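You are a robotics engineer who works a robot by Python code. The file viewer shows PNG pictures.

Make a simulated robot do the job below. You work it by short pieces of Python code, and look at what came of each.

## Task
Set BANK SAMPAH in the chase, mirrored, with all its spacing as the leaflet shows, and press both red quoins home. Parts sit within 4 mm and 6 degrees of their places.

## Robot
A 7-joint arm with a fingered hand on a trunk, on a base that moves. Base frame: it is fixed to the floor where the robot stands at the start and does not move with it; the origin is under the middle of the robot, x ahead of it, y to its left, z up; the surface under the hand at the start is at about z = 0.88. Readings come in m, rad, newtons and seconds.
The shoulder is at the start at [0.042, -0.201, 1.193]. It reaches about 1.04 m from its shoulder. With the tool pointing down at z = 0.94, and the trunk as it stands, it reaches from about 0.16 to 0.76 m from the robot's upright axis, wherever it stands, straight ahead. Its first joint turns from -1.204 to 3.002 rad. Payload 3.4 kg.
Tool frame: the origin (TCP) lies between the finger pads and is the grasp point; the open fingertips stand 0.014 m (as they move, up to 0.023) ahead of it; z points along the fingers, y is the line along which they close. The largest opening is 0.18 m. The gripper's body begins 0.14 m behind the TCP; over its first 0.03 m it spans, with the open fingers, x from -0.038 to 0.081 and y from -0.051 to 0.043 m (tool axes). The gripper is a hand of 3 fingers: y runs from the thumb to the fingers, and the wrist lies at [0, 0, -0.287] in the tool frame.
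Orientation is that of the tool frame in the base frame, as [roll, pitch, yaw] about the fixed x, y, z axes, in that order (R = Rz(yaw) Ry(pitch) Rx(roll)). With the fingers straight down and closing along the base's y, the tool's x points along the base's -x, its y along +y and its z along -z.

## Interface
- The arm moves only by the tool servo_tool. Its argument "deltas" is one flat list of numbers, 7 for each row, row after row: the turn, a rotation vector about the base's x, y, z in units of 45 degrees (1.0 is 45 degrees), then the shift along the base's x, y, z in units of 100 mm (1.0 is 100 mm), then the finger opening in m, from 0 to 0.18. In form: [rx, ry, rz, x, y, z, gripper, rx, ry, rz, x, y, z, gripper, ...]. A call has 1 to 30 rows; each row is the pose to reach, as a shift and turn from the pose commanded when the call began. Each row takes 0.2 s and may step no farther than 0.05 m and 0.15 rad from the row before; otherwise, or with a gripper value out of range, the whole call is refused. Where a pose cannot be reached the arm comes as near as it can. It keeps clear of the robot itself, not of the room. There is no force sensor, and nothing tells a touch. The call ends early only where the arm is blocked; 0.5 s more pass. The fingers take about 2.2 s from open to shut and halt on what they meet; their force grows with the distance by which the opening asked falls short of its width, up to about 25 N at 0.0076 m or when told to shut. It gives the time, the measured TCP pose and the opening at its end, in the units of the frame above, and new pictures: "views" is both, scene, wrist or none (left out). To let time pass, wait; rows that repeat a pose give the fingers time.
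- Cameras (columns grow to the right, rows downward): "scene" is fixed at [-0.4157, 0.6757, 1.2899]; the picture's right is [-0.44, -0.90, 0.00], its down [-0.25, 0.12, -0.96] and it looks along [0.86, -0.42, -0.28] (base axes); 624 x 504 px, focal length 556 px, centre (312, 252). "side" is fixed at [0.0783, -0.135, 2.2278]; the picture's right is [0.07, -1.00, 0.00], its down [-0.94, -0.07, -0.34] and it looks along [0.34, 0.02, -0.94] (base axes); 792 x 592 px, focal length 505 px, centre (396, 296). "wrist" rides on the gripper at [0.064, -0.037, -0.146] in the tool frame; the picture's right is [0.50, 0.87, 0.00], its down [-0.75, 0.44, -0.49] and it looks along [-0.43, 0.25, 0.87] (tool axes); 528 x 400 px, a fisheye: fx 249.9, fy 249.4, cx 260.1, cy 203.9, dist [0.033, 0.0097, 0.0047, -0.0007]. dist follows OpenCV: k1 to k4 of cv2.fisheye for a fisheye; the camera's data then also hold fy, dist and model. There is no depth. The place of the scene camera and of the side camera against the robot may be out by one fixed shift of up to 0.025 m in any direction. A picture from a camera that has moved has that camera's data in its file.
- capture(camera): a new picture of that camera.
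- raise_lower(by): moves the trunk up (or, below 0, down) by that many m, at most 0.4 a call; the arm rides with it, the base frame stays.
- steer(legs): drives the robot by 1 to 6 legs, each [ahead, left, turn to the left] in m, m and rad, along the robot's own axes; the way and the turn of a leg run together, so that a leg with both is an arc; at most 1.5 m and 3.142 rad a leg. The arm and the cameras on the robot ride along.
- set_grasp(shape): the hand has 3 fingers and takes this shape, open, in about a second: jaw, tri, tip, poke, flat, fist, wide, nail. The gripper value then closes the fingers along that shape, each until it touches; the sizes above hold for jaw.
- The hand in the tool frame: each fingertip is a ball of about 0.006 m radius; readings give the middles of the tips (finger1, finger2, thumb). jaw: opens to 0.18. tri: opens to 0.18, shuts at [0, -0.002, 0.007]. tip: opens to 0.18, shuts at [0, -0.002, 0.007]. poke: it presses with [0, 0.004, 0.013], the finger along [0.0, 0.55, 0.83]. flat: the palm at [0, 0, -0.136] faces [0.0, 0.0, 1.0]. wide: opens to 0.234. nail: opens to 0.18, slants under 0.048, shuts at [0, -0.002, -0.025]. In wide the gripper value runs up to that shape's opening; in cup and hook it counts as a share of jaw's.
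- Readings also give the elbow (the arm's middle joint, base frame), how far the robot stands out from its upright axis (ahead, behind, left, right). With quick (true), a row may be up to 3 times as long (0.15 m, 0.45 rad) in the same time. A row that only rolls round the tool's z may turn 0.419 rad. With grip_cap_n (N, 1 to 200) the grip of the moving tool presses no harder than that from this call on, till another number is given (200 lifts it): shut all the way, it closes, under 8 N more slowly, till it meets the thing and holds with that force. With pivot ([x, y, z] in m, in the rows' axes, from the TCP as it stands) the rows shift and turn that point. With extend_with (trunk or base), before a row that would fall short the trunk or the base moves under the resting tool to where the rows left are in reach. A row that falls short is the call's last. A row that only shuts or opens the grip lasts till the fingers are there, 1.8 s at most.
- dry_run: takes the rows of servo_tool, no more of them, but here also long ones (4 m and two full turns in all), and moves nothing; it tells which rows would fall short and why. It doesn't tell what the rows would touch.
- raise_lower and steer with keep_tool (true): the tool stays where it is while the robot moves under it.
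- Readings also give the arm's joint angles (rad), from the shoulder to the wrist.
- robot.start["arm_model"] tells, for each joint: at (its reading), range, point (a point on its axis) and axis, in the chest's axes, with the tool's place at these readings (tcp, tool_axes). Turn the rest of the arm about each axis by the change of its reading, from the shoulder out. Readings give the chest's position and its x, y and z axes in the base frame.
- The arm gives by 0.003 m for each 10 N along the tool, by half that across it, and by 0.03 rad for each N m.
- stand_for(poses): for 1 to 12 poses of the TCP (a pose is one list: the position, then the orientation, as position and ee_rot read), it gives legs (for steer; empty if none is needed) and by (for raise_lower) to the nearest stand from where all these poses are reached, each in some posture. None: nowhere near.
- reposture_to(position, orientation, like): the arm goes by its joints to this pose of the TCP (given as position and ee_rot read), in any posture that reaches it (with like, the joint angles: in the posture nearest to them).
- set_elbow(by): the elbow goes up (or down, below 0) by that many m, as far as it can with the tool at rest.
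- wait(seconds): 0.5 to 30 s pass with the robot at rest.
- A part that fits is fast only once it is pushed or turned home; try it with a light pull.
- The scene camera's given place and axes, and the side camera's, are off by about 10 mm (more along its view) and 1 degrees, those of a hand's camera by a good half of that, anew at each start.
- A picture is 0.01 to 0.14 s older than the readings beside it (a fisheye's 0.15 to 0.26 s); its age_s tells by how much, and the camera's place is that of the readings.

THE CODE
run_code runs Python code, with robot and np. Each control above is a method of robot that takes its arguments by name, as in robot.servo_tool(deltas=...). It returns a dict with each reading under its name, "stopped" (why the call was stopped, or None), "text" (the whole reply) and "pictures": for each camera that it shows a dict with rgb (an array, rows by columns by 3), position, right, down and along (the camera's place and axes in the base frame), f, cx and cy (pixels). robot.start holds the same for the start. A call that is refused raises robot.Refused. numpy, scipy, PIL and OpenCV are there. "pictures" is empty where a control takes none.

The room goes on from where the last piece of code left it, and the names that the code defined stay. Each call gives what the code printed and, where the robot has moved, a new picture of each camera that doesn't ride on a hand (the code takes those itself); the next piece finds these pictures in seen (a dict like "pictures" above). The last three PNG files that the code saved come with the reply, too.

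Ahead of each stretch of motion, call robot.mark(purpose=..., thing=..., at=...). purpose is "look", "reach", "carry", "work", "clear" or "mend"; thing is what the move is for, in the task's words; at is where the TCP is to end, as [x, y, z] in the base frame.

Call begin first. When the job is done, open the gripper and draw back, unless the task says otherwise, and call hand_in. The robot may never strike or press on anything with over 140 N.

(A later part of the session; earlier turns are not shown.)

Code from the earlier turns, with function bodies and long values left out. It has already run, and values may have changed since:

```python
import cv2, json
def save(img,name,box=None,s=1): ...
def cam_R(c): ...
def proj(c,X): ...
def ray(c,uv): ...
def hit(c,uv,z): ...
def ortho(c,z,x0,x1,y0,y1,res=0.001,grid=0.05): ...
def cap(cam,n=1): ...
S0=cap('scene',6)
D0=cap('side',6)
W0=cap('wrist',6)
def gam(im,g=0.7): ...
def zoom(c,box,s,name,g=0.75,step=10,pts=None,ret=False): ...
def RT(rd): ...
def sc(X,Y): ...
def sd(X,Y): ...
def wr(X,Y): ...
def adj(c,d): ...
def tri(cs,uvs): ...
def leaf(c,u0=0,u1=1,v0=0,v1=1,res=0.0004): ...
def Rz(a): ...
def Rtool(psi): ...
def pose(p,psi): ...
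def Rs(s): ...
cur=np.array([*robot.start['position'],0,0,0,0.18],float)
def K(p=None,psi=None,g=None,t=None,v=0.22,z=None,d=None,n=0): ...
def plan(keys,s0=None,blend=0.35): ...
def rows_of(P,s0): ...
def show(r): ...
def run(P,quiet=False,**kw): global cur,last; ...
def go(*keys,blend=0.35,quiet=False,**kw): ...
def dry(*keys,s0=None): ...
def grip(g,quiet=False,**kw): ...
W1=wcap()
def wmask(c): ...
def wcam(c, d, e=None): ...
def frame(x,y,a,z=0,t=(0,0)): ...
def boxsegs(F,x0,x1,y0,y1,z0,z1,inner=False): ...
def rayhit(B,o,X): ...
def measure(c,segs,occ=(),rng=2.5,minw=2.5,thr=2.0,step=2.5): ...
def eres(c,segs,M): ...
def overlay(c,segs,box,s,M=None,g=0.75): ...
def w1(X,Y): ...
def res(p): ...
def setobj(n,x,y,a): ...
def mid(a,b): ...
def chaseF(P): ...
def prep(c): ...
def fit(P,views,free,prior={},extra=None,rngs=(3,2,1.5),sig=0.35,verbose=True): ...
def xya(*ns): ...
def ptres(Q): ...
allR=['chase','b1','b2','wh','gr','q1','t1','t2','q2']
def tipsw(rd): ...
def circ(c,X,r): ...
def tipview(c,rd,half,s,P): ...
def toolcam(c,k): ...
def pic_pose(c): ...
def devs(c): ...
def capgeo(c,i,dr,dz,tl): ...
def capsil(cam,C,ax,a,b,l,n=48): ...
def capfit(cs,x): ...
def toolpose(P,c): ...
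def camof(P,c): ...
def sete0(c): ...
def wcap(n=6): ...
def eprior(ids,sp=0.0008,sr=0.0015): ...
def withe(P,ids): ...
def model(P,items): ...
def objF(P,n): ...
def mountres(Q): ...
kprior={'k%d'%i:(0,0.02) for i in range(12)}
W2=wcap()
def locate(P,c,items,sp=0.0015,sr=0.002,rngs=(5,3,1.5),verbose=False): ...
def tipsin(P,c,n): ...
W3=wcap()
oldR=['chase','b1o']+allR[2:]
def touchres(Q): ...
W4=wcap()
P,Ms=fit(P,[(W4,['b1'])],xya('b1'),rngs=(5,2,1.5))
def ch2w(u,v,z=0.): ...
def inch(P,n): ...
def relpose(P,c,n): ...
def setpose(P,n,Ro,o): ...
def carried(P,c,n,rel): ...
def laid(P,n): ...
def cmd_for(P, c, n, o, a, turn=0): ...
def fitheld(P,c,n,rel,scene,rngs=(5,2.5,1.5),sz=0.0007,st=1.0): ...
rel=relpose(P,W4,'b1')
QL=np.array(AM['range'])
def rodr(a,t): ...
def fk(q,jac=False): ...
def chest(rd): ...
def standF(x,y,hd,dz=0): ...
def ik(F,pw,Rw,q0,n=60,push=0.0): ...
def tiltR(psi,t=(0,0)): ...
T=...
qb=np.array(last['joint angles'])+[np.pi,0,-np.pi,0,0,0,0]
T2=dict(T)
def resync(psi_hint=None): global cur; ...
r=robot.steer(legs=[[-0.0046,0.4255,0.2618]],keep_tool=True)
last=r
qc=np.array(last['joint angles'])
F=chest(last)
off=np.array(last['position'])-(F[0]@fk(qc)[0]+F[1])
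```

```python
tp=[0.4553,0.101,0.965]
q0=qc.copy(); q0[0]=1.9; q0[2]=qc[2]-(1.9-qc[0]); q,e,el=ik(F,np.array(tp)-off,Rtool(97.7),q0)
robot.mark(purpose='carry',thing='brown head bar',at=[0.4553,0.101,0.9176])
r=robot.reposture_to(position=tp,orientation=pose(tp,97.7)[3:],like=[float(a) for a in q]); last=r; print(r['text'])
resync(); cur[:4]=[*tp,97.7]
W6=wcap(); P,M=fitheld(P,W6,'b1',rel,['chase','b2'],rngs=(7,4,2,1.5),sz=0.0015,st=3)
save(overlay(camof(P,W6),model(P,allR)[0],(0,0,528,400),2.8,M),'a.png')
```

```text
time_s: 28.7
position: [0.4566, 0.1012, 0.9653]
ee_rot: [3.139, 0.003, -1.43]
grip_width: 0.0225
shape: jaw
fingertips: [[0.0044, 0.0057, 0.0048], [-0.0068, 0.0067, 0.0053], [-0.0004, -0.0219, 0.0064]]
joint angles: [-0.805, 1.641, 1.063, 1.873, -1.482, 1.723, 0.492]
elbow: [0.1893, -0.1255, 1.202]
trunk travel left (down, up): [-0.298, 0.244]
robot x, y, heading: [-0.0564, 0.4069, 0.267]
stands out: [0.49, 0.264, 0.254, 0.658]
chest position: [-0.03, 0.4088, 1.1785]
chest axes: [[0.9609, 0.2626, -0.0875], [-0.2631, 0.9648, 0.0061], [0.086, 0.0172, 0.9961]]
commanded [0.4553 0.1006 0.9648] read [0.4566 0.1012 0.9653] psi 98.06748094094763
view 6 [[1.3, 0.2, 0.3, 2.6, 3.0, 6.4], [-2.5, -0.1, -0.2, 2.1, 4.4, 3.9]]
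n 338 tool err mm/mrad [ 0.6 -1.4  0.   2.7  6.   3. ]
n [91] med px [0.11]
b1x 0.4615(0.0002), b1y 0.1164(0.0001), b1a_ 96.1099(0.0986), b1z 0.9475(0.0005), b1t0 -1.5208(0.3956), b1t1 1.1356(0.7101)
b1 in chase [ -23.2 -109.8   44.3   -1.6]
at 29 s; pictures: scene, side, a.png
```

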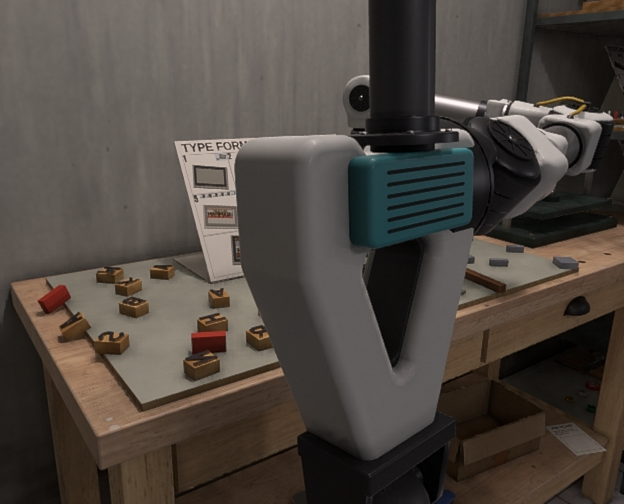

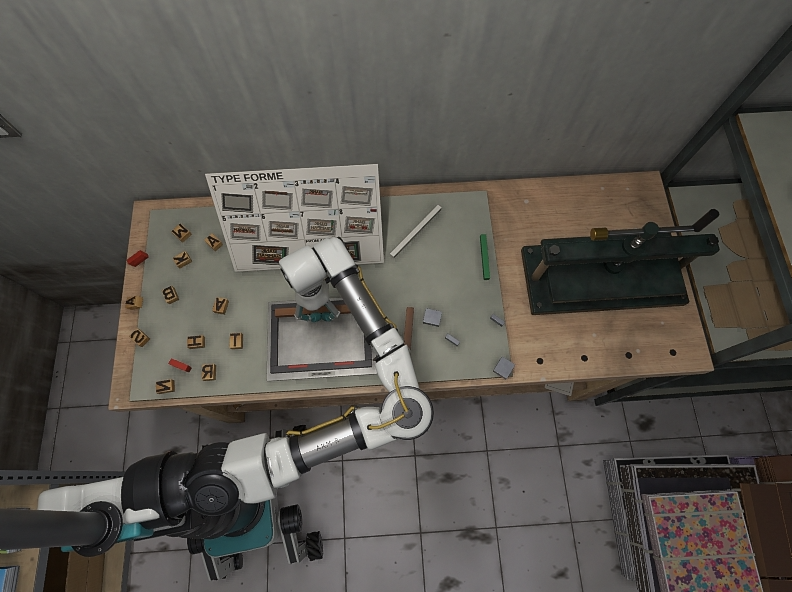

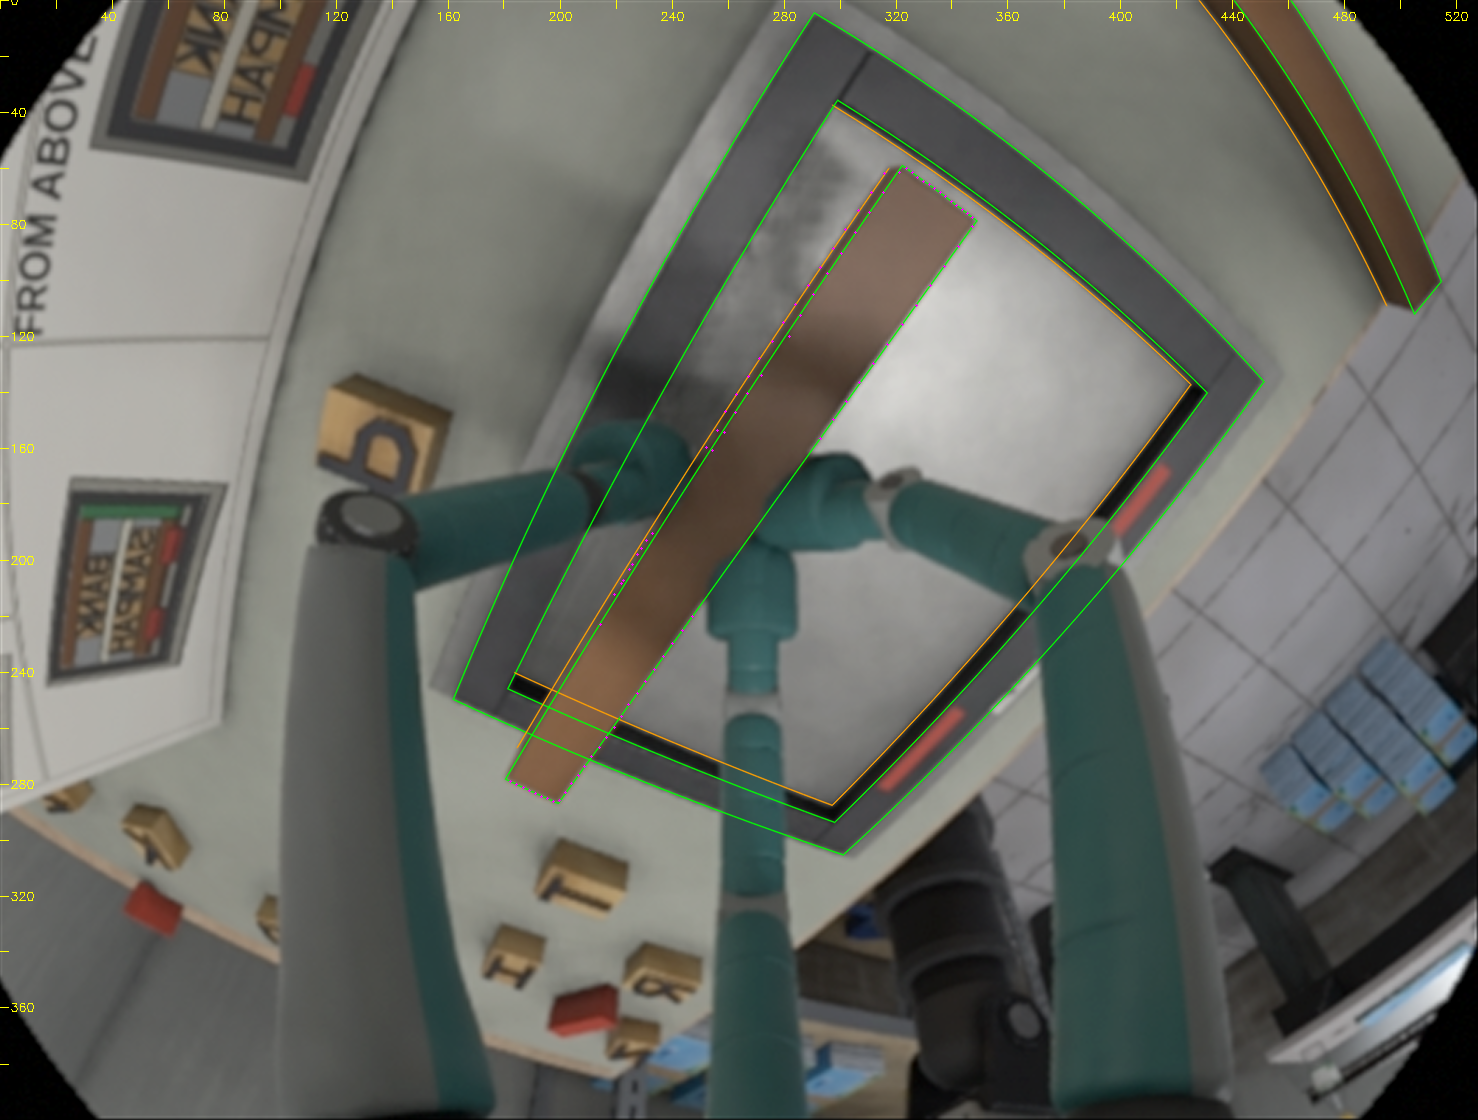

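```python
def maskobj(P,c,n,grow=4):
    segs,_=model(P,[n]); pts=np.vstack([proj(camof(P,c),a+np.linspace(0,1,10)[:,None]*(b-a)) for a,b,*_ in segs])
    m=np.zeros(c['rgb'].shape[:2],np.uint8); cv2.fillConvexPoly(m,cv2.convexHull(np.round(pts).astype(np.int32)),1)
    return cv2.dilate(m,np.ones((2*grow+1,)*2,np.uint8))
def masked(c,m):
    prep(c); d=dict(c); d['mask']=c['mask']|m; return d
Q=dict(P); W6m=masked(W6,maskobj(P,W6,'b1'))
stat=['chase','b2','wh','q1','t1','t2','q2']
Q['b1x'],Q['b1y'],Q['b1a_']=P['b1x'],P['b1y'],P['b1a_']
views=[(S0,oldR[:-1]),(D0,['chase','b2','wh','t1','q2']),(W0,oldR),(W1,oldR),(W2,stat),(W3,stat),(W4,stat),(W6m,['chase','b2'])]
free=['zm','cx','cy','ca','cW','cH','ct','zf','zt','h','bL','bw','ww','qa','qb','tw','tL']+xya('b1o','b2','wh','q1','t1','t2','q2')+['k%d'%i for i in range(18)]+list(eprior([0,1,2,3,4,6]))
Q,Ms=fit(Q,views,free,{**kprior,**eprior([0,1,2,3,4,6])},lambda Q:np.r_[ptres(Q),mountres(Q),touchres(Q)],rngs=(2,1.5),sig=0.6)
for i in (0,1,2,3,4,6): print(np.array([Q['e%d_%d'%(i,j)] for j in range(6)])*1e3)
P=Q
P,Ms=fit(P,[(W6,['b1'])],xya('b1')+['b1z','b1t0','b1t1'],{'b1t1':(0,2)},rngs=(2,1.5),sig=0.6); print(inch(P,'b1'),tipsin(P,W6,'b1'))
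```

```text
n [684, 232, 582, 681, 547, 595, 472, 325] med px [0.09, 0.18, 0.14, 0.09, 0.08, 0.08, 0.12, 0.1]
zm 0.8940(0.0007), cx 0.4692(0.0006), cy 0.2297(0.0009), ca 7.7560(0.0740), cW 0.2301(0.0005), cH 0.1532(0.0003), ct 0.0181(0.0001), zf 0.9029(0.0007), zt 0.9132(0.0007), h 0.0153(0.0001), bL 0.2107(0.0004), bw 0.0199(0.0001), ww 0.0142(0.0001), qa 0.0392(0.0002), qb 0.0437(0.0002), tw 0.0116(0.0001), tL 0.0401(0.0002), b1ox 0.5419(0.0004), b1oy -0.1420(0.0004), b1oa_ 96.0496(0.0981), b2x 0.3989(0.0005), b2y -0.1271(0.0004), b2a_ -0.8630(0.0773), whx 0.7389(0.0006), why -0.1310(0.0005), wha_ -37.7308(0.0901), q1x 0.4821(0.0004), q1y -0.1908(0.0004), q1a_ -9.2520(0.2593), t1x 0.4227(0.0005), t1y -0.2476(0.0004), t1a_ 58.8180(0.3800), t2x 0.4868(0.0005), t2y -0.3665(0.0004), t2a_ 56.4111(0.3538), q2x 0.3588(0.0006), q2y -0.3872(0.0005), q2a_ -29.7765(0.4886), k0 -0.0149(0.0025), k1 0.0125(0.0023), k2 -0.0138(0.0015), k3 -0.0122(0.0006), k4 0.0139(0.0008), k5 -0.0339(0.0015), k6 0.0032(0.0046), k7 0.0041(0.0041), k8 -0.0045(0.0032), k9 0.0052(0.0029), k10 0.0158(0.0034), k11 0.0026(0.0015), k12 -0.0015(0.0004), k13 -0.0028(0.0004), k14 -0.0059(0.0007), k15 0.0060(0.0008), k16 -0.0010(0.0007), k17 0.0026(0.0011)
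[-0.8829 -0.0576  0.9293  4.3164  1.4925  0.977 ]
[-2.378  -0.3099  0.0575  2.1386  2.9814 -1.698 ]
[-2.5521  2.5601 14.3637  1.0305  5.0036  2.1736]
[-2.161   1.8392  2.9978  3.6376  4.8435  2.3902]
[-2.0176  1.3392  1.219   1.1644  5.361   2.0585]
[-0.0154 -0.2878  0.3627  1.3648  3.8946  3.7362]
n [92] med px [0.12]
b1x 0.4609(0.0002), b1y 0.1174(0.0002), b1a_ 96.0852(0.1038), b1z 0.9473(0.0006), b1t0 -1.2600(0.4272), b1t1 0.9929(0.6969)
[ -23.4 -110.2   44.4   -1.7] [[-20.8  13.2  12.6]
 [ -9.7  14.5  12.3]
 [-15.1 -14.3  11.5]
 [-16.4   7.7  17.6]]
at 29 s; pictures: none, as the robot has not moved
```

```python
rel=relpose(P,W6,'b1')
p,psi=cmd_for(P,W6,'b1',ch2w(-0.028,-0.1085,0.0),P['ca']+90); print(p,psi)
robot.mark(purpose='carry',thing='brown head bar',at=p.tolist())
ks=[K(p+[0,0,0.018],psi,v=0.08),K(p,v=0.035)]; dry(*ks)
r=go(*ks)
W7=wcap(); P,M=fitheld(P,W7,'b1',rel,['chase','b2'],rngs=(5,2,1.5),sz=0.0015,st=2); print(tipsin(P,W7,'chase'))
save(overlay(camof(P,W7),model(P,['chase','b1'])[0],(0,0,528,400),2.8,M),'a.png')
```

```text
[0.451  0.1019 0.9206] 99.37088354314464
every row is in reach
fingertips at the last pose, as now bent (base frame): [[0.446, 0.096, 0.916], [0.444, 0.108, 0.916], [0.473, 0.105, 0.914]]
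t 30.3 pos [0.4527 0.1011 0.9198] err mm [ 1.7 -0.8 -0.8] rot err deg [ 0.15  0.17 -0.27] w 0.0225 stop None
   tips [[0.0044, 0.0057, 0.0048], [-0.0068, 0.0067, 0.0053], [-0.0004, -0.0219, 0.0064]] q [-0.843, 1.618, 0.995, 1.901, -1.525, 1.627, 0.476]
view 7 [[1.7, -0.8, -0.8, 2.5, 3.0, -4.8], [-2.0, -0.3, -0.3, 2.6, 4.3, -5.3]]
n 358 tool err mm/mrad [ 0.6  0.4  0.3 -0.2  5.4 -5.1]
n [92] med px [0.14]
b1x 0.4570(0.0002), b1y 0.1194(0.0002), b1a_ 97.4314(0.1081), b1z 0.9040(0.0005), b1t0 -0.4372(0.4092), b1t1 0.9066(0.6973)
b1 in chase [ -26.9 -107.7    1.2   -0.3]
[[ -40.2 -128.4  916.1]
 [ -41.5 -117.2  915.6]
 [ -12.8 -123.   914.4]
 [ -34.6 -123.9  920.9]]
at 30 s; pictures: scene, side, a.png
```

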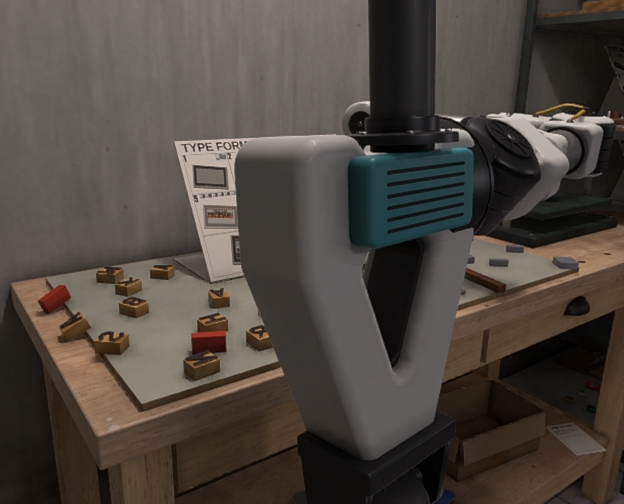

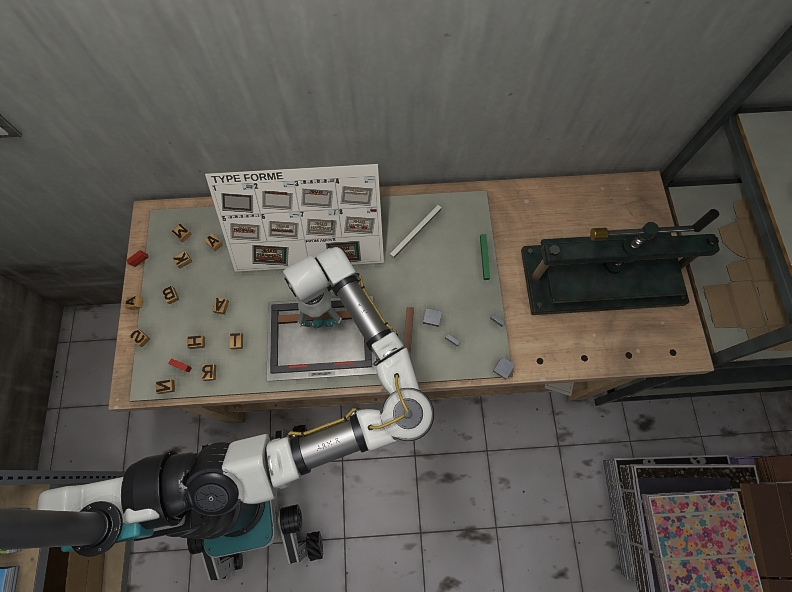

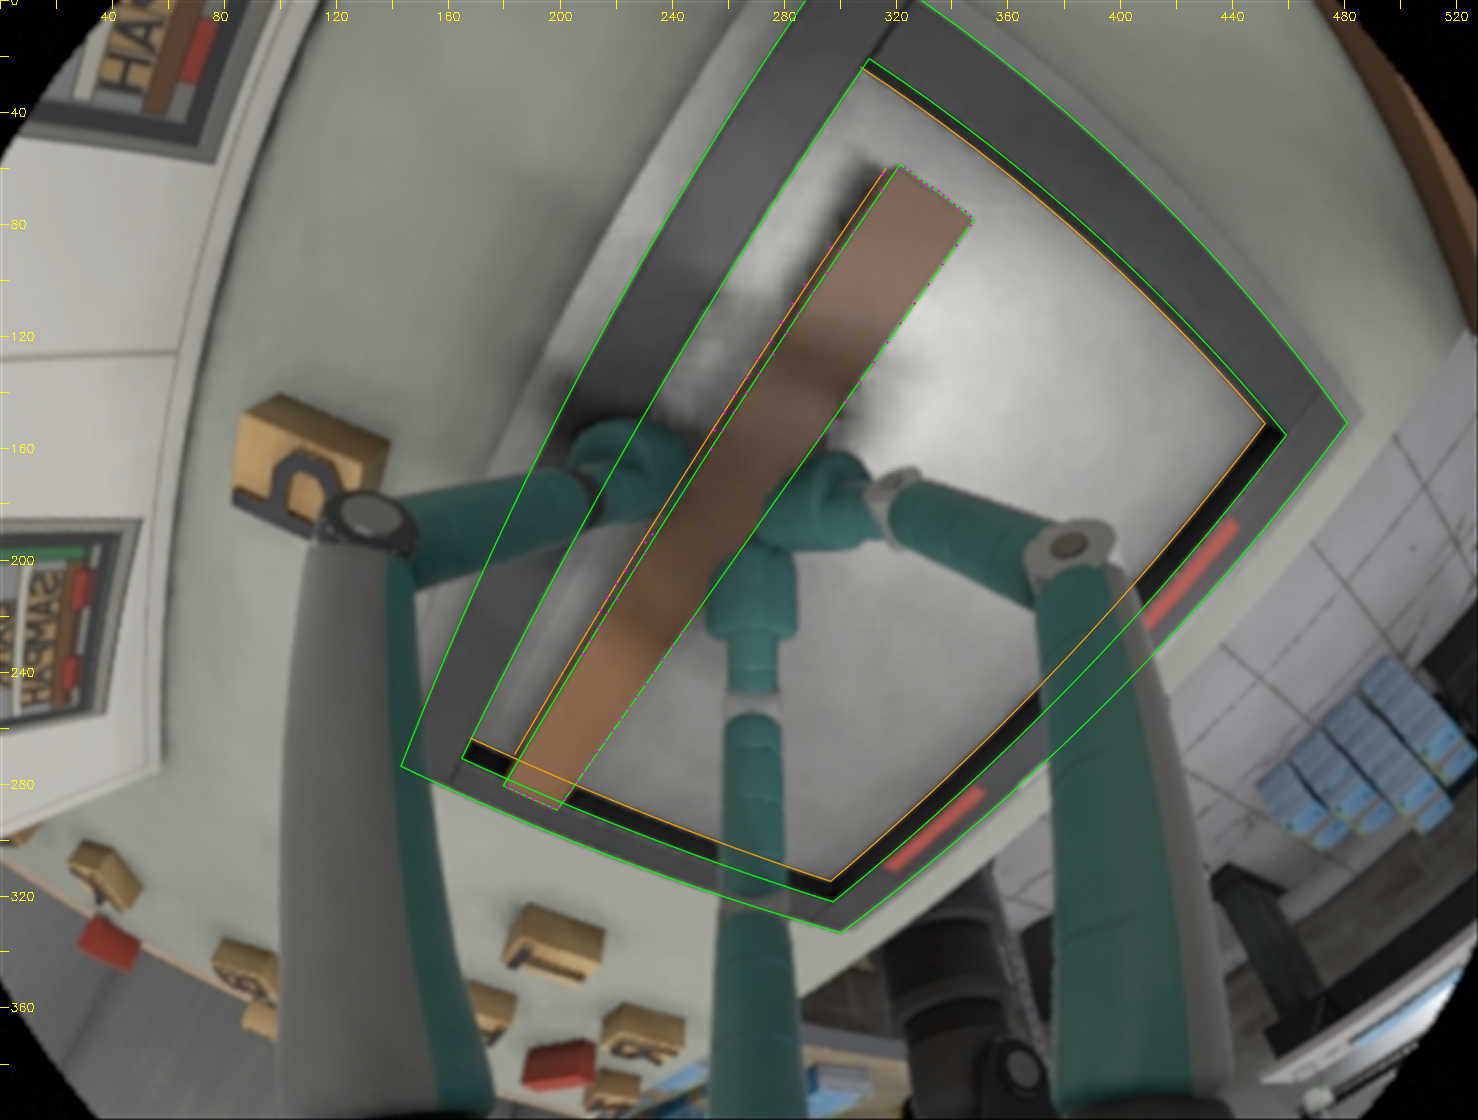

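```python
def chd(u,v,z=0.): return Rz(P['ca'])@np.array([u,v,z])
def cht(tu,tv): return (Rz(P['ca'])@np.array([tu,tv,0.]))[:2]
def err(c): return toolpose(P,c)[1]-c['cmd'][:3]
def at(local,X,psi,t=(0,0),e=0): return np.array(X)-Rs([0,0,0,psi,*t])@np.array(local)-e
def pair(w): return [0,(w/2+0.006)/2,0.0075]
def thumb(w): return [0,-(w/2+0.006),0.0075]
e=err(W7)
robot.mark(purpose='carry',thing='brown head bar',at=(cur[:3]+chd(0,0.003,-0.001)).tolist())
go(K(d=chd(-0.0005,0.003,-0.001),v=0.02),blend=0.1,quiet=True)
psi=P['ca']+90.2; t=cht(0,-12)
pa=at(pair(0.04),ch2w(-0.046,-0.110,0.0105),psi,t,e); pb=at(pair(0.04),ch2w(-0.0245,-0.110,0.0105),psi,t,e)
robot.mark(purpose='work',thing='brown head bar',at=pb.tolist())
grip(0.04)
ks=[K(pa,psi,t=t,v=0.04),K(pb,v=0.035)]; dry(*ks)
go(*ks)
W8=wcap(); laid(P,'b1'); P['b1x'],P['b1y'],_=ch2w(-0.0105,-0.106); P['b1a_']=P['ca']+90
W8m=masked(W8,maskobj(P,W8,'b1')); P=locate(P,W8m,['chase'])
P,Ms=fit(P,[(W8,['b1'])],xya('b1'),rngs=(4,2,1.5)); print(inch(P,'b1'),tipsin(P,W8,'b1'))
save(overlay(camof(P,W8),model(P,['chase','b1'])[0],(0,0,528,400),2.8,Ms[0]),'a.png')
```

```text
t 32.6 pos [0.4493 0.1039 0.9198] err mm [-0.8 -0.9  0.2] rot err deg [ 0.15  0.17 -0.27] w 0.041 stop None
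   tips [[0.0222, 0.0132, 0.0071], [-0.0228, 0.0132, 0.0081], [0.0002, -0.0295, 0.0074]] q [-0.841, 1.62, 0.993, 1.908, -1.524, 1.625, 0.485]
every row is in reach
fingertips at the last pose, as now bent (base frame): [[0.462, 0.095, 0.914], [0.456, 0.14, 0.913], [0.5, 0.123, 0.922]]
t 34.3 pos [0.469  0.119  0.9223] err mm [-1.2  0.5 -0.8] rot err deg [-0.04  0.16 -0.06] w 0.0399 stop None
   tips [[0.0222, 0.0132, 0.0071], [-0.0216, 0.014, 0.0069], [0.0002, -0.026, 0.0077]] q [-0.798, 1.538, 0.998, 2.039, -1.656, 1.51, 0.569]
view 8 [[-1.2, 0.5, -0.8, -0.7, 2.8, -1.0], [-1.8, -0.1, -0.7, -0.4, 2.3, -0.9]]
n 309 tool err mm/mrad [-2.2  0.2  0.3 -3.8  3.1 -1.9]
n [92] med px [0.18]
b1x 0.4714(0.0000), b1y 0.1237(0.0001), b1a_ 98.2557(0.0325)
[ -12.2 -105.3    0.     0.5] [[-26.6  15.7  11. ]
 [ 17.2  16.2  10.8]
 [ -4.9 -22.9  18.3]
 [ -4.5   4.1  20.5]]
at 34 s; pictures: scene, side, a.png
```

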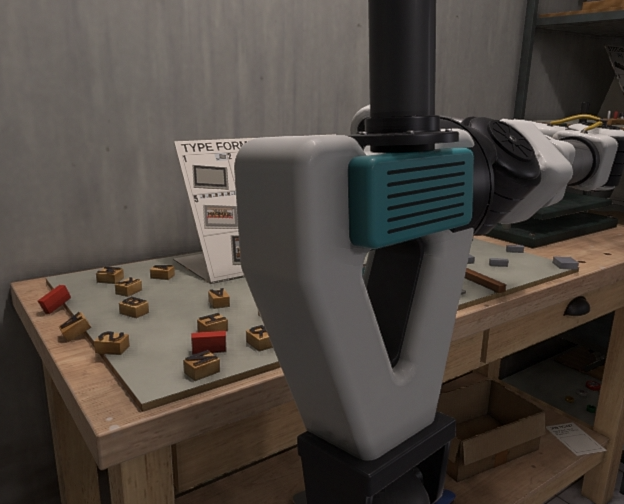

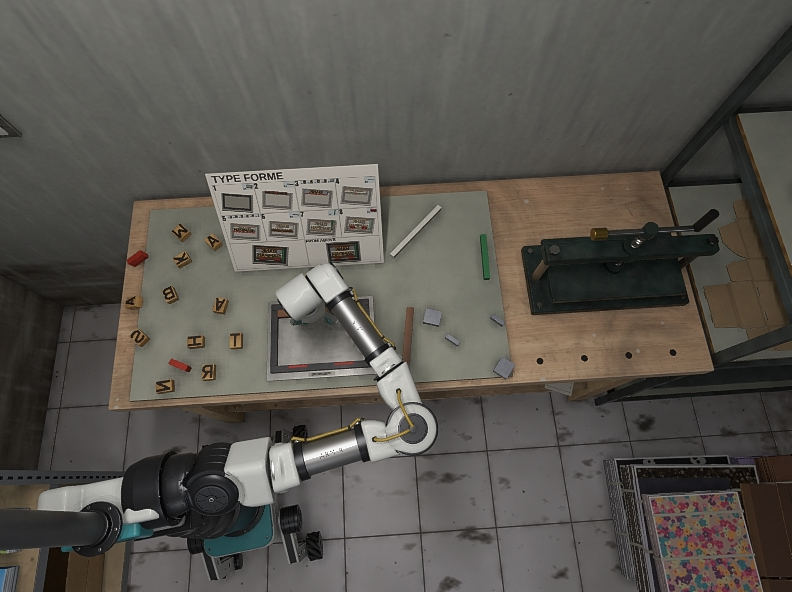

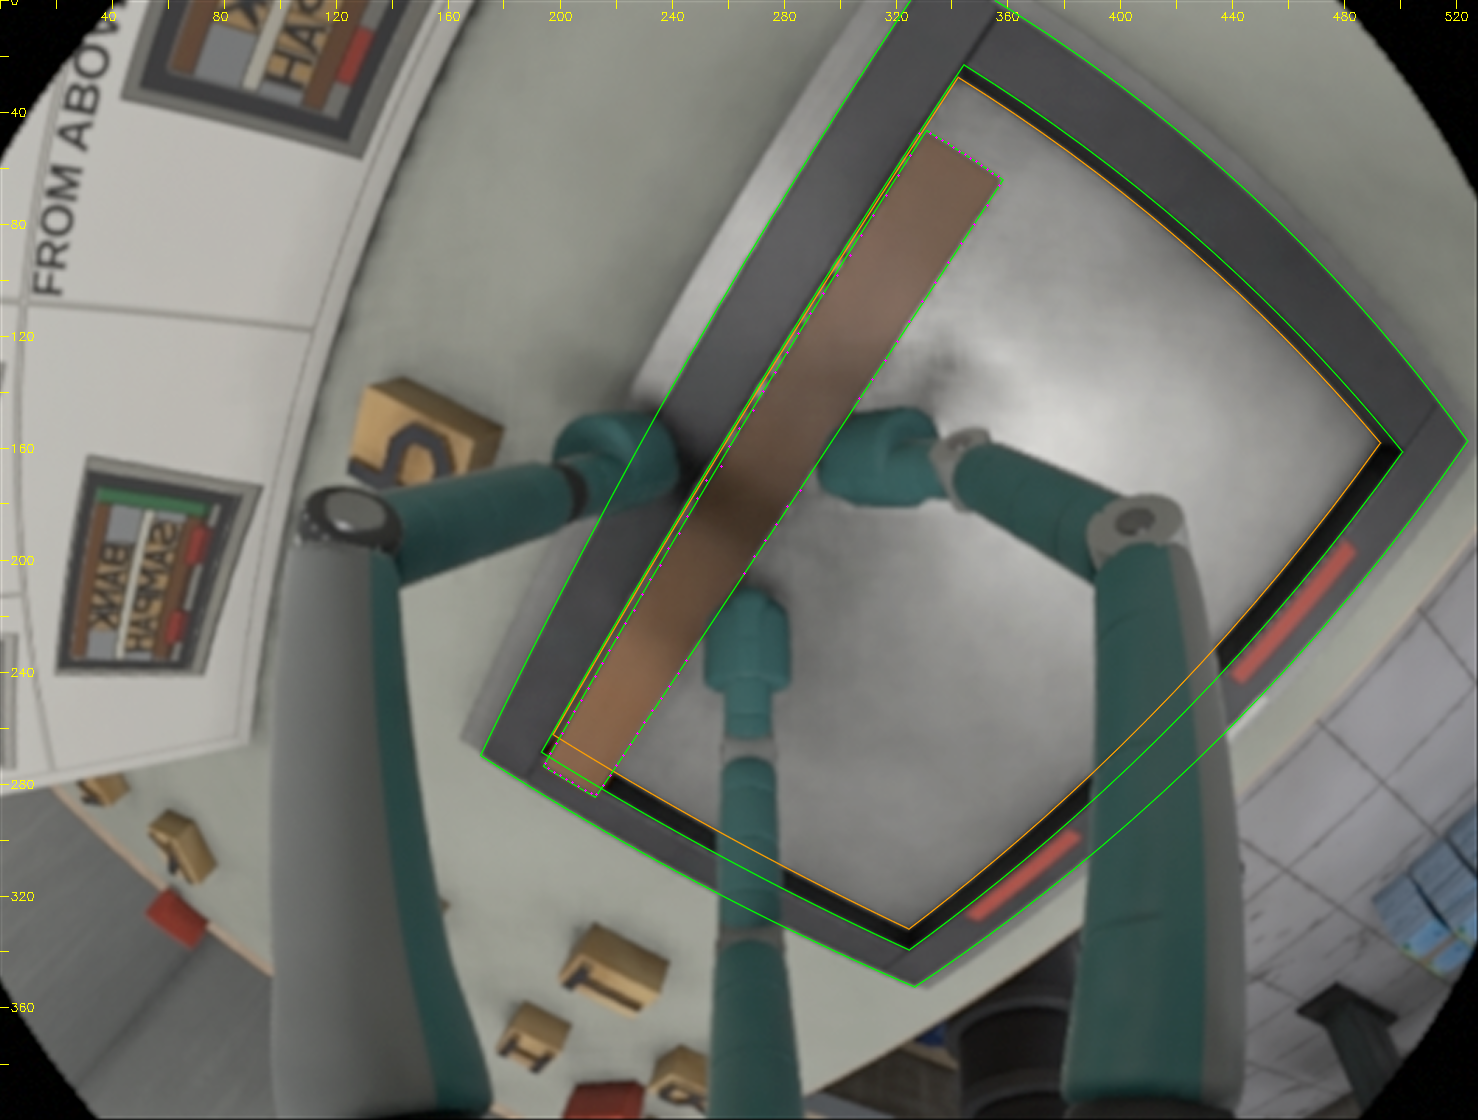

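```python
ks=[K(d=chd(-0.005,0,0.035),v=0.1),K([0.4821,-0.1908,0.965],-9.25,0.062,t=(0,0)),K(z=0.94,v=0.08)]
dry(*ks)
ks2=ks+[K(z=0.96),K([0.42,0.2,0.96],8),K([0.42,0.42,0.97],60),K([0.595,0.52,0.96],130)]
dry(*ks2)
dry(K(d=chd(-0.005,0,0.035),v=0.1),K([0.42,0.42,0.97],60,t=(0,0)),K([0.595,0.52,0.96],130))
print(last['text'])
```

```text
every row is in reach
fingertips at the last pose, as now bent (base frame): [[0.462, -0.174, 0.933], [0.506, -0.18, 0.933], [0.478, -0.216, 0.933]]
would fall short: row 27, 28, 29, 30 (row 27: joint 1, 2 at its end (1 is at the shoulder); short by 0.023 m and 0.14 rad; another posture of the arm reaches the last pose; with extend_with the robot looks for a place from which the rows are in reach)
fingertips at the last pose, as now bent (base frame): [[0.599, 0.495, 0.953], [0.57, 0.528, 0.953], [0.615, 0.537, 0.953]]
would fall short: row 15, 16, 17, 18, 19, 20 (row 15: joint 1, 2 at its end (1 is at the shoulder); short by 0.006 m and 0.035 rad; another posture of the arm reaches the last pose; with extend_with the robot looks for a place from which the rows are in reach)
fingertips at the last pose, as now bent (base frame): [[0.599, 0.495, 0.953], [0.57, 0.528, 0.953], [0.615, 0.537, 0.953]]
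time_s: 34.3
position: [0.469, 0.119, 0.9223]
ee_rot: [-2.935, -0.001, -1.433]
grip_width: 0.0399
shape: jaw
fingertips: [[0.0222, 0.0132, 0.0071], [-0.0216, 0.014, 0.0069], [0.0002, -0.026, 0.0077]]
joint angles: [-0.798, 1.538, 0.998, 2.039, -1.656, 1.51, 0.569]
elbow: [0.1603, -0.1422, 1.1741]
joints allow a turn about the tool's z of: [2.443, -3.491]
trunk travel left (down, up): [-0.285, 0.257]
robot x, y, heading: [-0.0565, 0.4069, 0.265]
stands out: [0.495, 0.264, 0.254, 0.663]
chest position: [-0.0303, 0.4089, 1.1785]
chest axes: [[0.961, 0.2625, -0.0874], [-0.263, 0.9648, 0.006], [0.0859, 0.0172, 0.9962]]
at 34 s; pictures: scene, side
```

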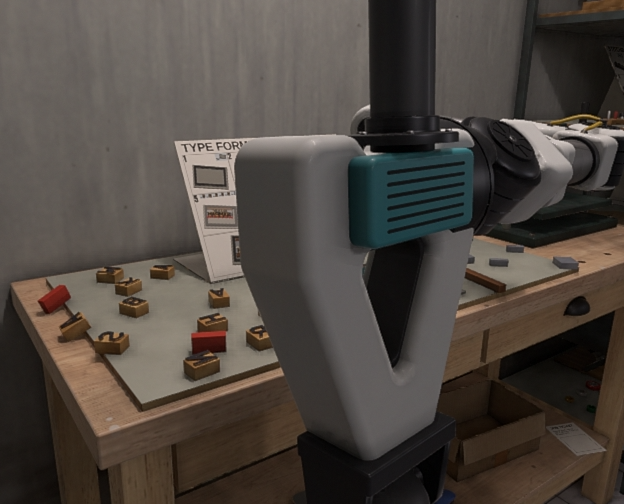

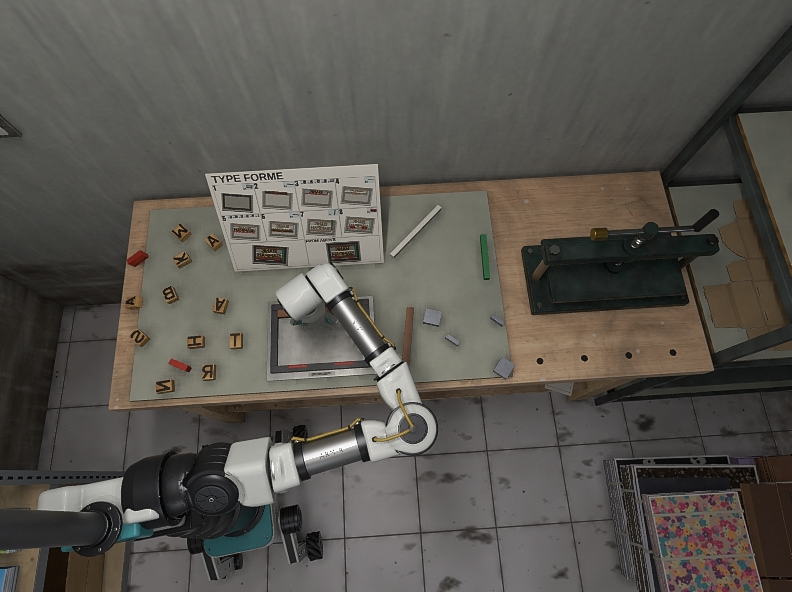

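```python
robot.mark(purpose='clear',thing='brown head bar',at=[0.46,0.09,0.975])
go(K(d=chd(-0.004,0,0.012),v=0.08),K([0.46,0.09,0.975],psi=85,t=(0,0),g=0.062,v=0.15))
qc=np.array(last['joint angles']); F=chest(last); off=np.array(last['position'])-(F[0]@fk(qc)[0]+F[1])
tp=[0.4821,-0.1908,0.965]
for j1 in (0.8,1.2,1.6,2.0):
    q0=qc.copy(); q0[0]=j1; q0[2]=qc[2]-(j1-qc[0]); q0[6]=1.5
    q,e,el=ik(F,np.array(tp)-off,Rtool(-9.25),q0)
    path=[fk(qc+(q-qc)*s) for s in np.linspace(0,1,21)]
    Z=np.array([F[0]@p[0]+F[1]+off for p in path]); tl=[np.degrees(np.arccos(-(F[0]@p[1])[2,2])) for p in path]
    print(j1,np.round(q,2),round(e,4),'elbow',el,'zmin %.3f zmax %.3f xmax %.3f tilt %.1f'%(Z[:,2].min(),Z[:,2].max(),Z[:,0].max(),max(tl)))
```

```text
t 35.8 pos [0.4602 0.0923 0.976 ] err mm [0.2 2.3 1. ] rot err deg [ 0.16 -0.16 -0.17] w 0.0615 stop None
   tips [[0.0324, 0.0188, 0.0067], [-0.032, 0.0198, 0.0069], [-0.0003, -0.0373, 0.0074]] q [-0.735, 1.634, 1.019, 1.847, -1.478, 1.745, 0.689]
code31:10: RuntimeWarning: invalid value encountered in arccos
  Z=np.array([F[0]@p[0]+F[1]+off for p in path]); tl=[np.degrees(np.arccos(-(F[0]@p[1])[2,2])) for p in path]
0.8 [ 0.63  1.8  -0.64  1.22 -1.36  1.56  1.51] 0.0 elbow [ 0.1238 -0.1449  1.2499] zmin 0.965 zmax 0.976 xmax 0.510 tilt 1.7
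1.2 [ 1.11  1.71 -0.91  1.21 -1.54  1.7   1.53] 0.0 elbow [ 0.1264 -0.1502  1.2077] zmin 0.965 zmax 0.987 xmax 0.508 tilt 2.0
1.6 [ 1.58  1.68 -1.29  1.21 -1.64  1.77  1.53] 0.0 elbow [ 0.1299 -0.1505  1.1861] zmin 0.965 zmax 0.997 xmax 0.506 tilt 3.6
2.0 [ 2.03  1.68 -1.66  1.21 -1.71  1.82  1.52] 0.0 elbow [ 0.1333 -0.1497  1.1707] zmin 0.965 zmax 1.006 xmax 0.503 tilt 5.1
at 36 s; pictures: scene, side
```

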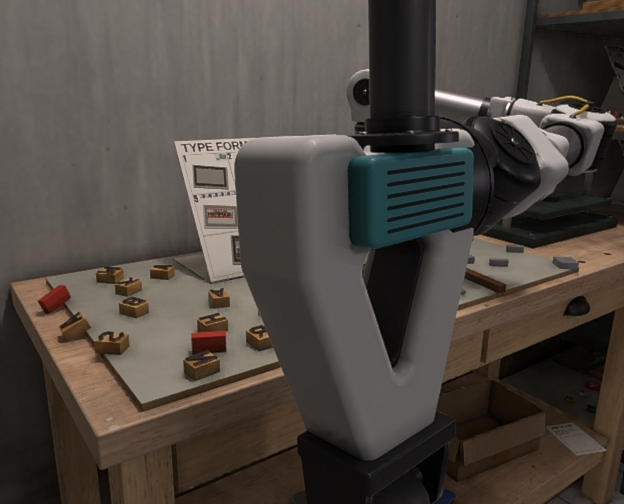

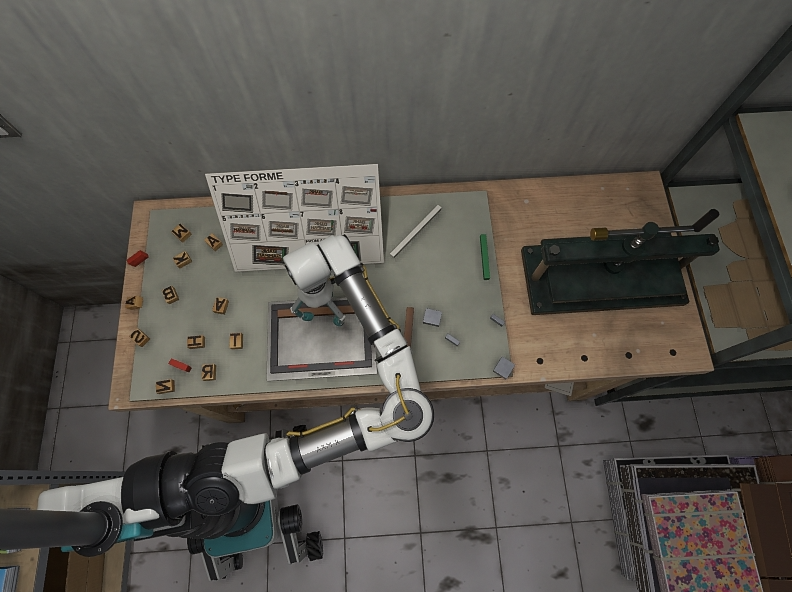

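```python
q0=qc.copy(); q0[0]=1.6; q0[2]=qc[2]-(1.6-qc[0]); q0[6]=1.5
q,e,el=ik(F,np.array(tp)-off,Rtool(-9.25),q0)
robot.mark(purpose='reach',thing='left quad of the first line',at=[0.4821,-0.1908,0.911])
r=robot.reposture_to(position=tp,orientation=pose(tp,-9.25)[3:],like=[float(a) for a in q]); last=r; print(q,r['text'])
resync(-9); cur[:6]=[*tp,-9.25,0,0]
W9=wcap(); P=locate(P,W9,['b2','wh','t1','chase']); P,Ms=fit(P,[(W9,['q1'])],xya('q1'),rngs=(4,2,1.5)); print(tipsin(P,W9,'q1'))
save(overlay(camof(P,W9),model(P,allR)[0],(0,0,528,400),2.8,Ms[0]),'a.png')
```

```text
[ 1.5829  1.6795 -1.2873  1.2122 -1.6396  1.7698  1.5253] time_s: 41.7
position: [0.4822, -0.1908, 0.9655]
ee_rot: [3.14, -0.002, 2.982]
grip_width: 0.0615
shape: jaw
fingertips: [[0.0324, 0.0188, 0.0067], [-0.032, 0.0198, 0.0069], [-0.0003, -0.0373, 0.0074]]
joint angles: [-0.606, 1.445, 0.941, 1.215, -1.772, 1.789, 1.527]
elbow: [0.1329, -0.1475, 1.1891]
trunk travel left (down, up): [-0.285, 0.257]
robot x, y, heading: [-0.0564, 0.4069, 0.267]
stands out: [0.444, 0.264, 0.254, 0.831]
chest position: [-0.0401, 0.4042, 1.2174]
chest axes: [[0.9632, 0.263, -0.055], [-0.2631, 0.9648, 0.0072], [0.055, 0.0075, 0.9985]]
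commanded [ 0.4823 -0.1908  0.965 ] read [ 0.4822 -0.1908  0.9655] psi -9.144167996678988
view 9 [[0.1, 0.0, 0.5, 1.9, 1.7, 1.8], [0.4, -0.8, 0.1, -1.7, 1.5, 1.5]]
n 382 tool err mm/mrad [ 0.1 -1.2  0.1  0.9  4.2  2.7]
n [72] med px [0.13]
q1x 0.4817(0.0001), q1y -0.1906(0.0001), q1a_ -8.9598(0.2363)
[[-31.7  17.5  64.5]
 [ 32.7  18.4  64. ]
 [  0.9 -38.6  63.6]
 [  0.7  -1.3  71. ]]
at 42 s; pictures: scene, side, a.png
```

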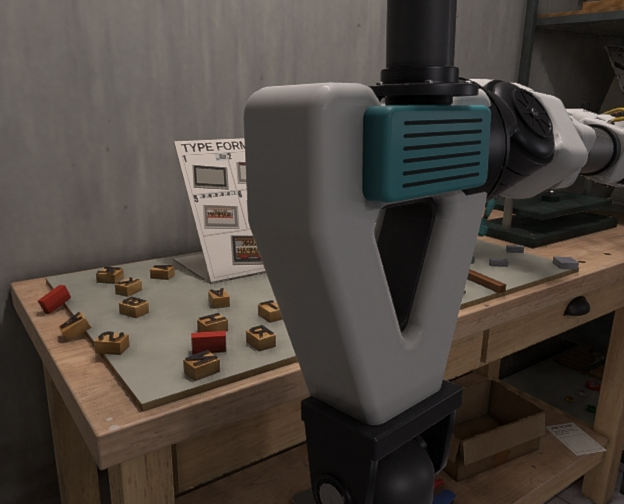

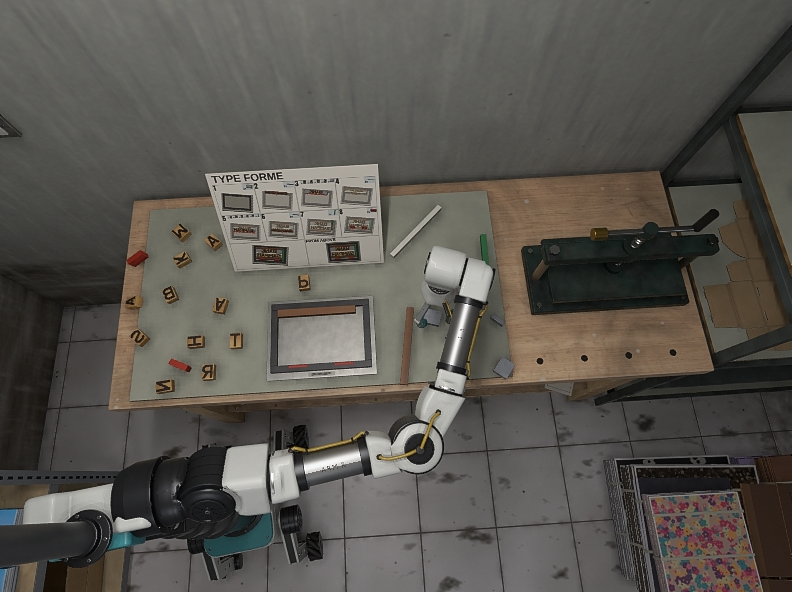

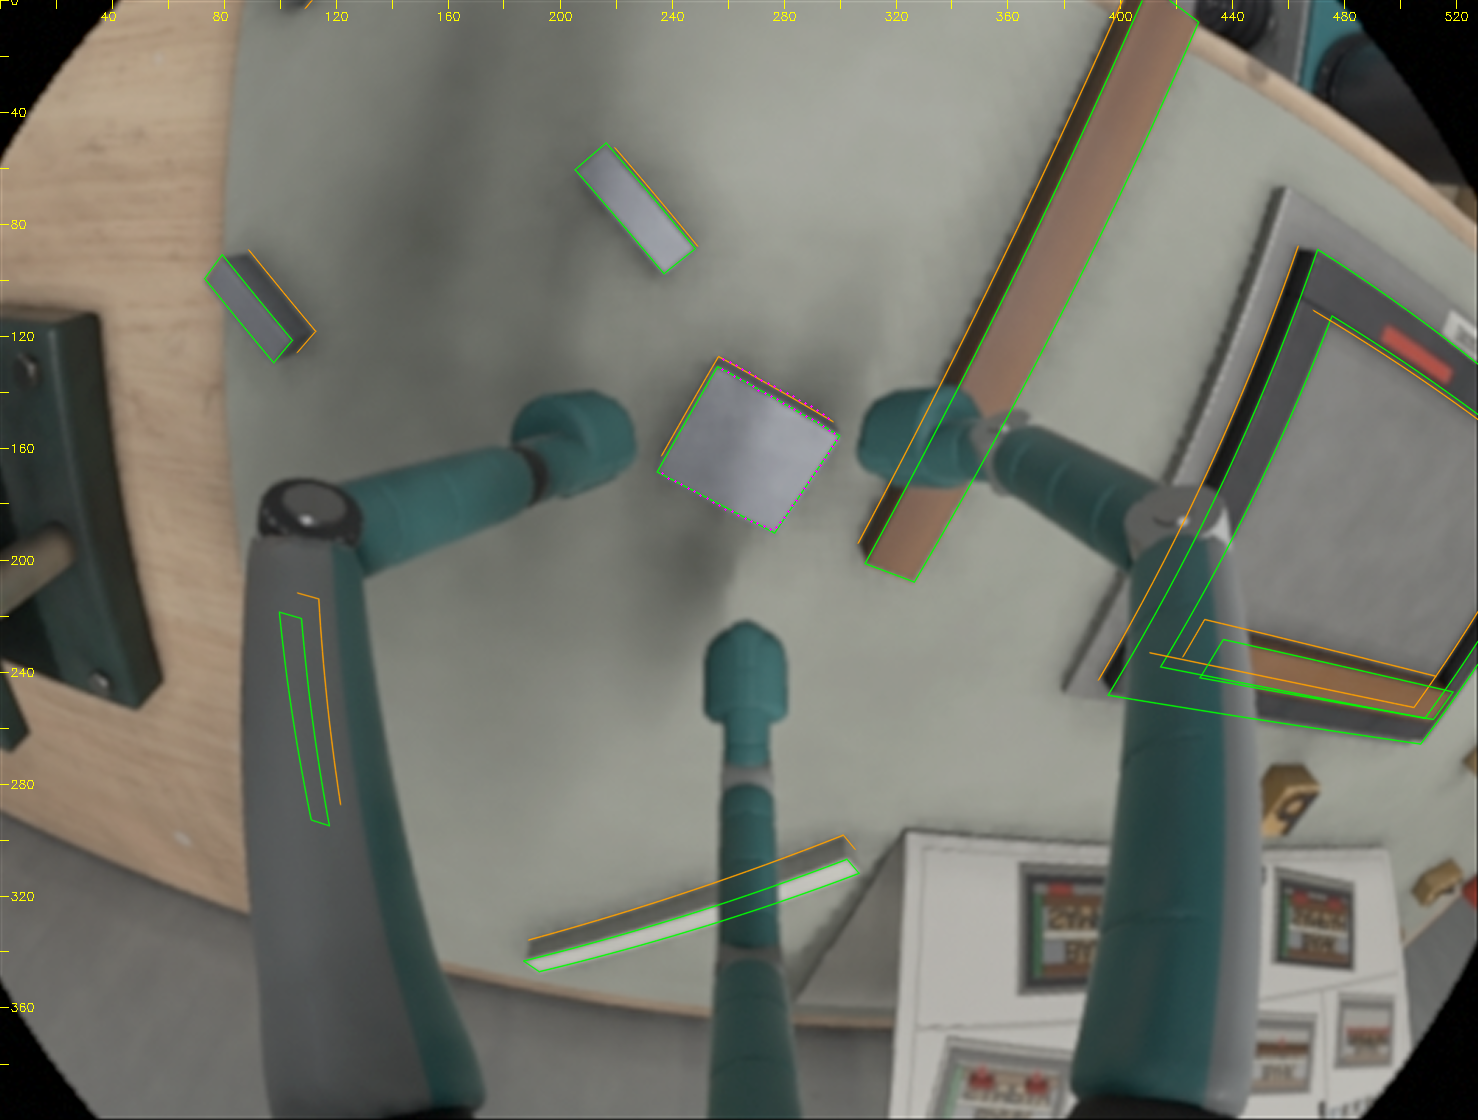

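```python
def approach(n,c,loc,tipz,dpsi=0,v=0.05,g=None,via=None):
    # move so that the TCP stands at loc (object frame) with the tip centres tipz over the object's bottom
    Ro,o=objF(P,n); X=o+Ro@np.array([loc[0],loc[1],tipz+0.0074]); R,_=toolpose(P,c)
    psi_true=np.degrees(np.arctan2(-R[0,1],R[1,1])); d=(P[n+'a_']+dpsi-psi_true+180)%360-180
    p=X-err(c); psi=cur[3]+(d if abs(d)>0.7 else 0)
    ks=[K(p,psi,g=g,v=v)] if via is None else [K(p+Ro@np.array([0,0,via]),psi,g=g,v=v*1.3),K(p,v=v)]
    return go(*ks,blend=0.25,quiet=True)
def check(n,scene,rngs=(4,2,1.5),tol=0.005,name='a.png',items=None):
    global P
    c=wcap(); o0=objF(P,n)[1].copy()
    P=locate(P,masked(c,maskobj(P,c,n)),scene) if scene else withe(P,[c['id']])
    P,Ms=fit(P,[(c,[n])],xya(n),rngs=rngs,verbose=False); M=Ms[0]
    med=np.median(np.abs(eres(camof(P,c),model(P,[n])[0],M))) if len(M) else 9; sh=np.linalg.norm(objF(P,n)[1]-o0)
    print(n,'n',len(M),'med %.2f shift %.1f mm'%(med,sh*1e3),'at',np.round([P[n+'x'],P[n+'y'],P[n+'a_']],4),'tips',tipsin(P,c,n).tolist())
    save(overlay(camof(P,c),model(P,items or [n]+list(scene))[0],(100,40,440,330),3.5,M),name)
    if len(M)<25 or med>0.5 or sh>tol: raise RuntimeError('look again')
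    return c
robot.mark(purpose='reach',thing='left quad of the first line',at=[0.4815,-0.1905,0.910])
approach('q1',W9,(0,0),0.029,v=0.08)
c=check('q1',['b2','wh','t1','chase'])
approach('q1',c,(0,0),0.0085,v=0.045)
grip(0.0,grip_cap_n=5)
c=check('q1',['b2','wh','t1','chase'],name='b.png'); rel=relpose(P,c,'q1')
```

```text
view 10 [[-2.4, 0.2, -0.3, -0.3, 2.1, 1.9], [-2.6, -0.5, 0.2, -0.9, 1.7, -0.7]]
n 351 tool err mm/mrad [-1.1 -1.   0.2  2.2  4.8  2.8]
q1 n 83 med 0.16 shift 0.0 mm at [ 0.4817 -0.1906 -9.0165] tips [[-33.7, 18.9, 30.0], [30.7, 19.8, 29.5], [-1.0, -37.3, 29.1], [-1.3, 0.0, 36.5]]
t 45.7 pos [ 0.4836 -0.1902  0.9096] err mm [ 0.8 -0.6 -0.2] rot err deg [0.11 0.1  0.11] w 0.0414 stop None
   tips [[0.0247, 0.013, 0.0074], [-0.0247, 0.0133, 0.007], [0.0001, -0.0249, 0.0073]] q [-0.63, 1.422, 0.827, 1.218, -1.733, 1.658, 1.536]
view 11 [[0.8, -0.6, -0.2, 1.9, 1.7, 1.8], [-0.1, -1.1, -0.2, -0.3, 3.2, -1.1]]
n 360 tool err mm/mrad [ 0.4 -1.7 -0.6  3.2  3.5  2. ]
q1 n 70 med 0.11 shift 2.3 mm at [ 0.4831 -0.1887 -9.2173] tips [[-24.2, 10.5, 7.9], [25.2, 10.8, 8.1], [0.4, -27.4, 7.8], [0.5, -2.5, 15.1]]
at 46 s; pictures: scene, side, a.png, b.png
```

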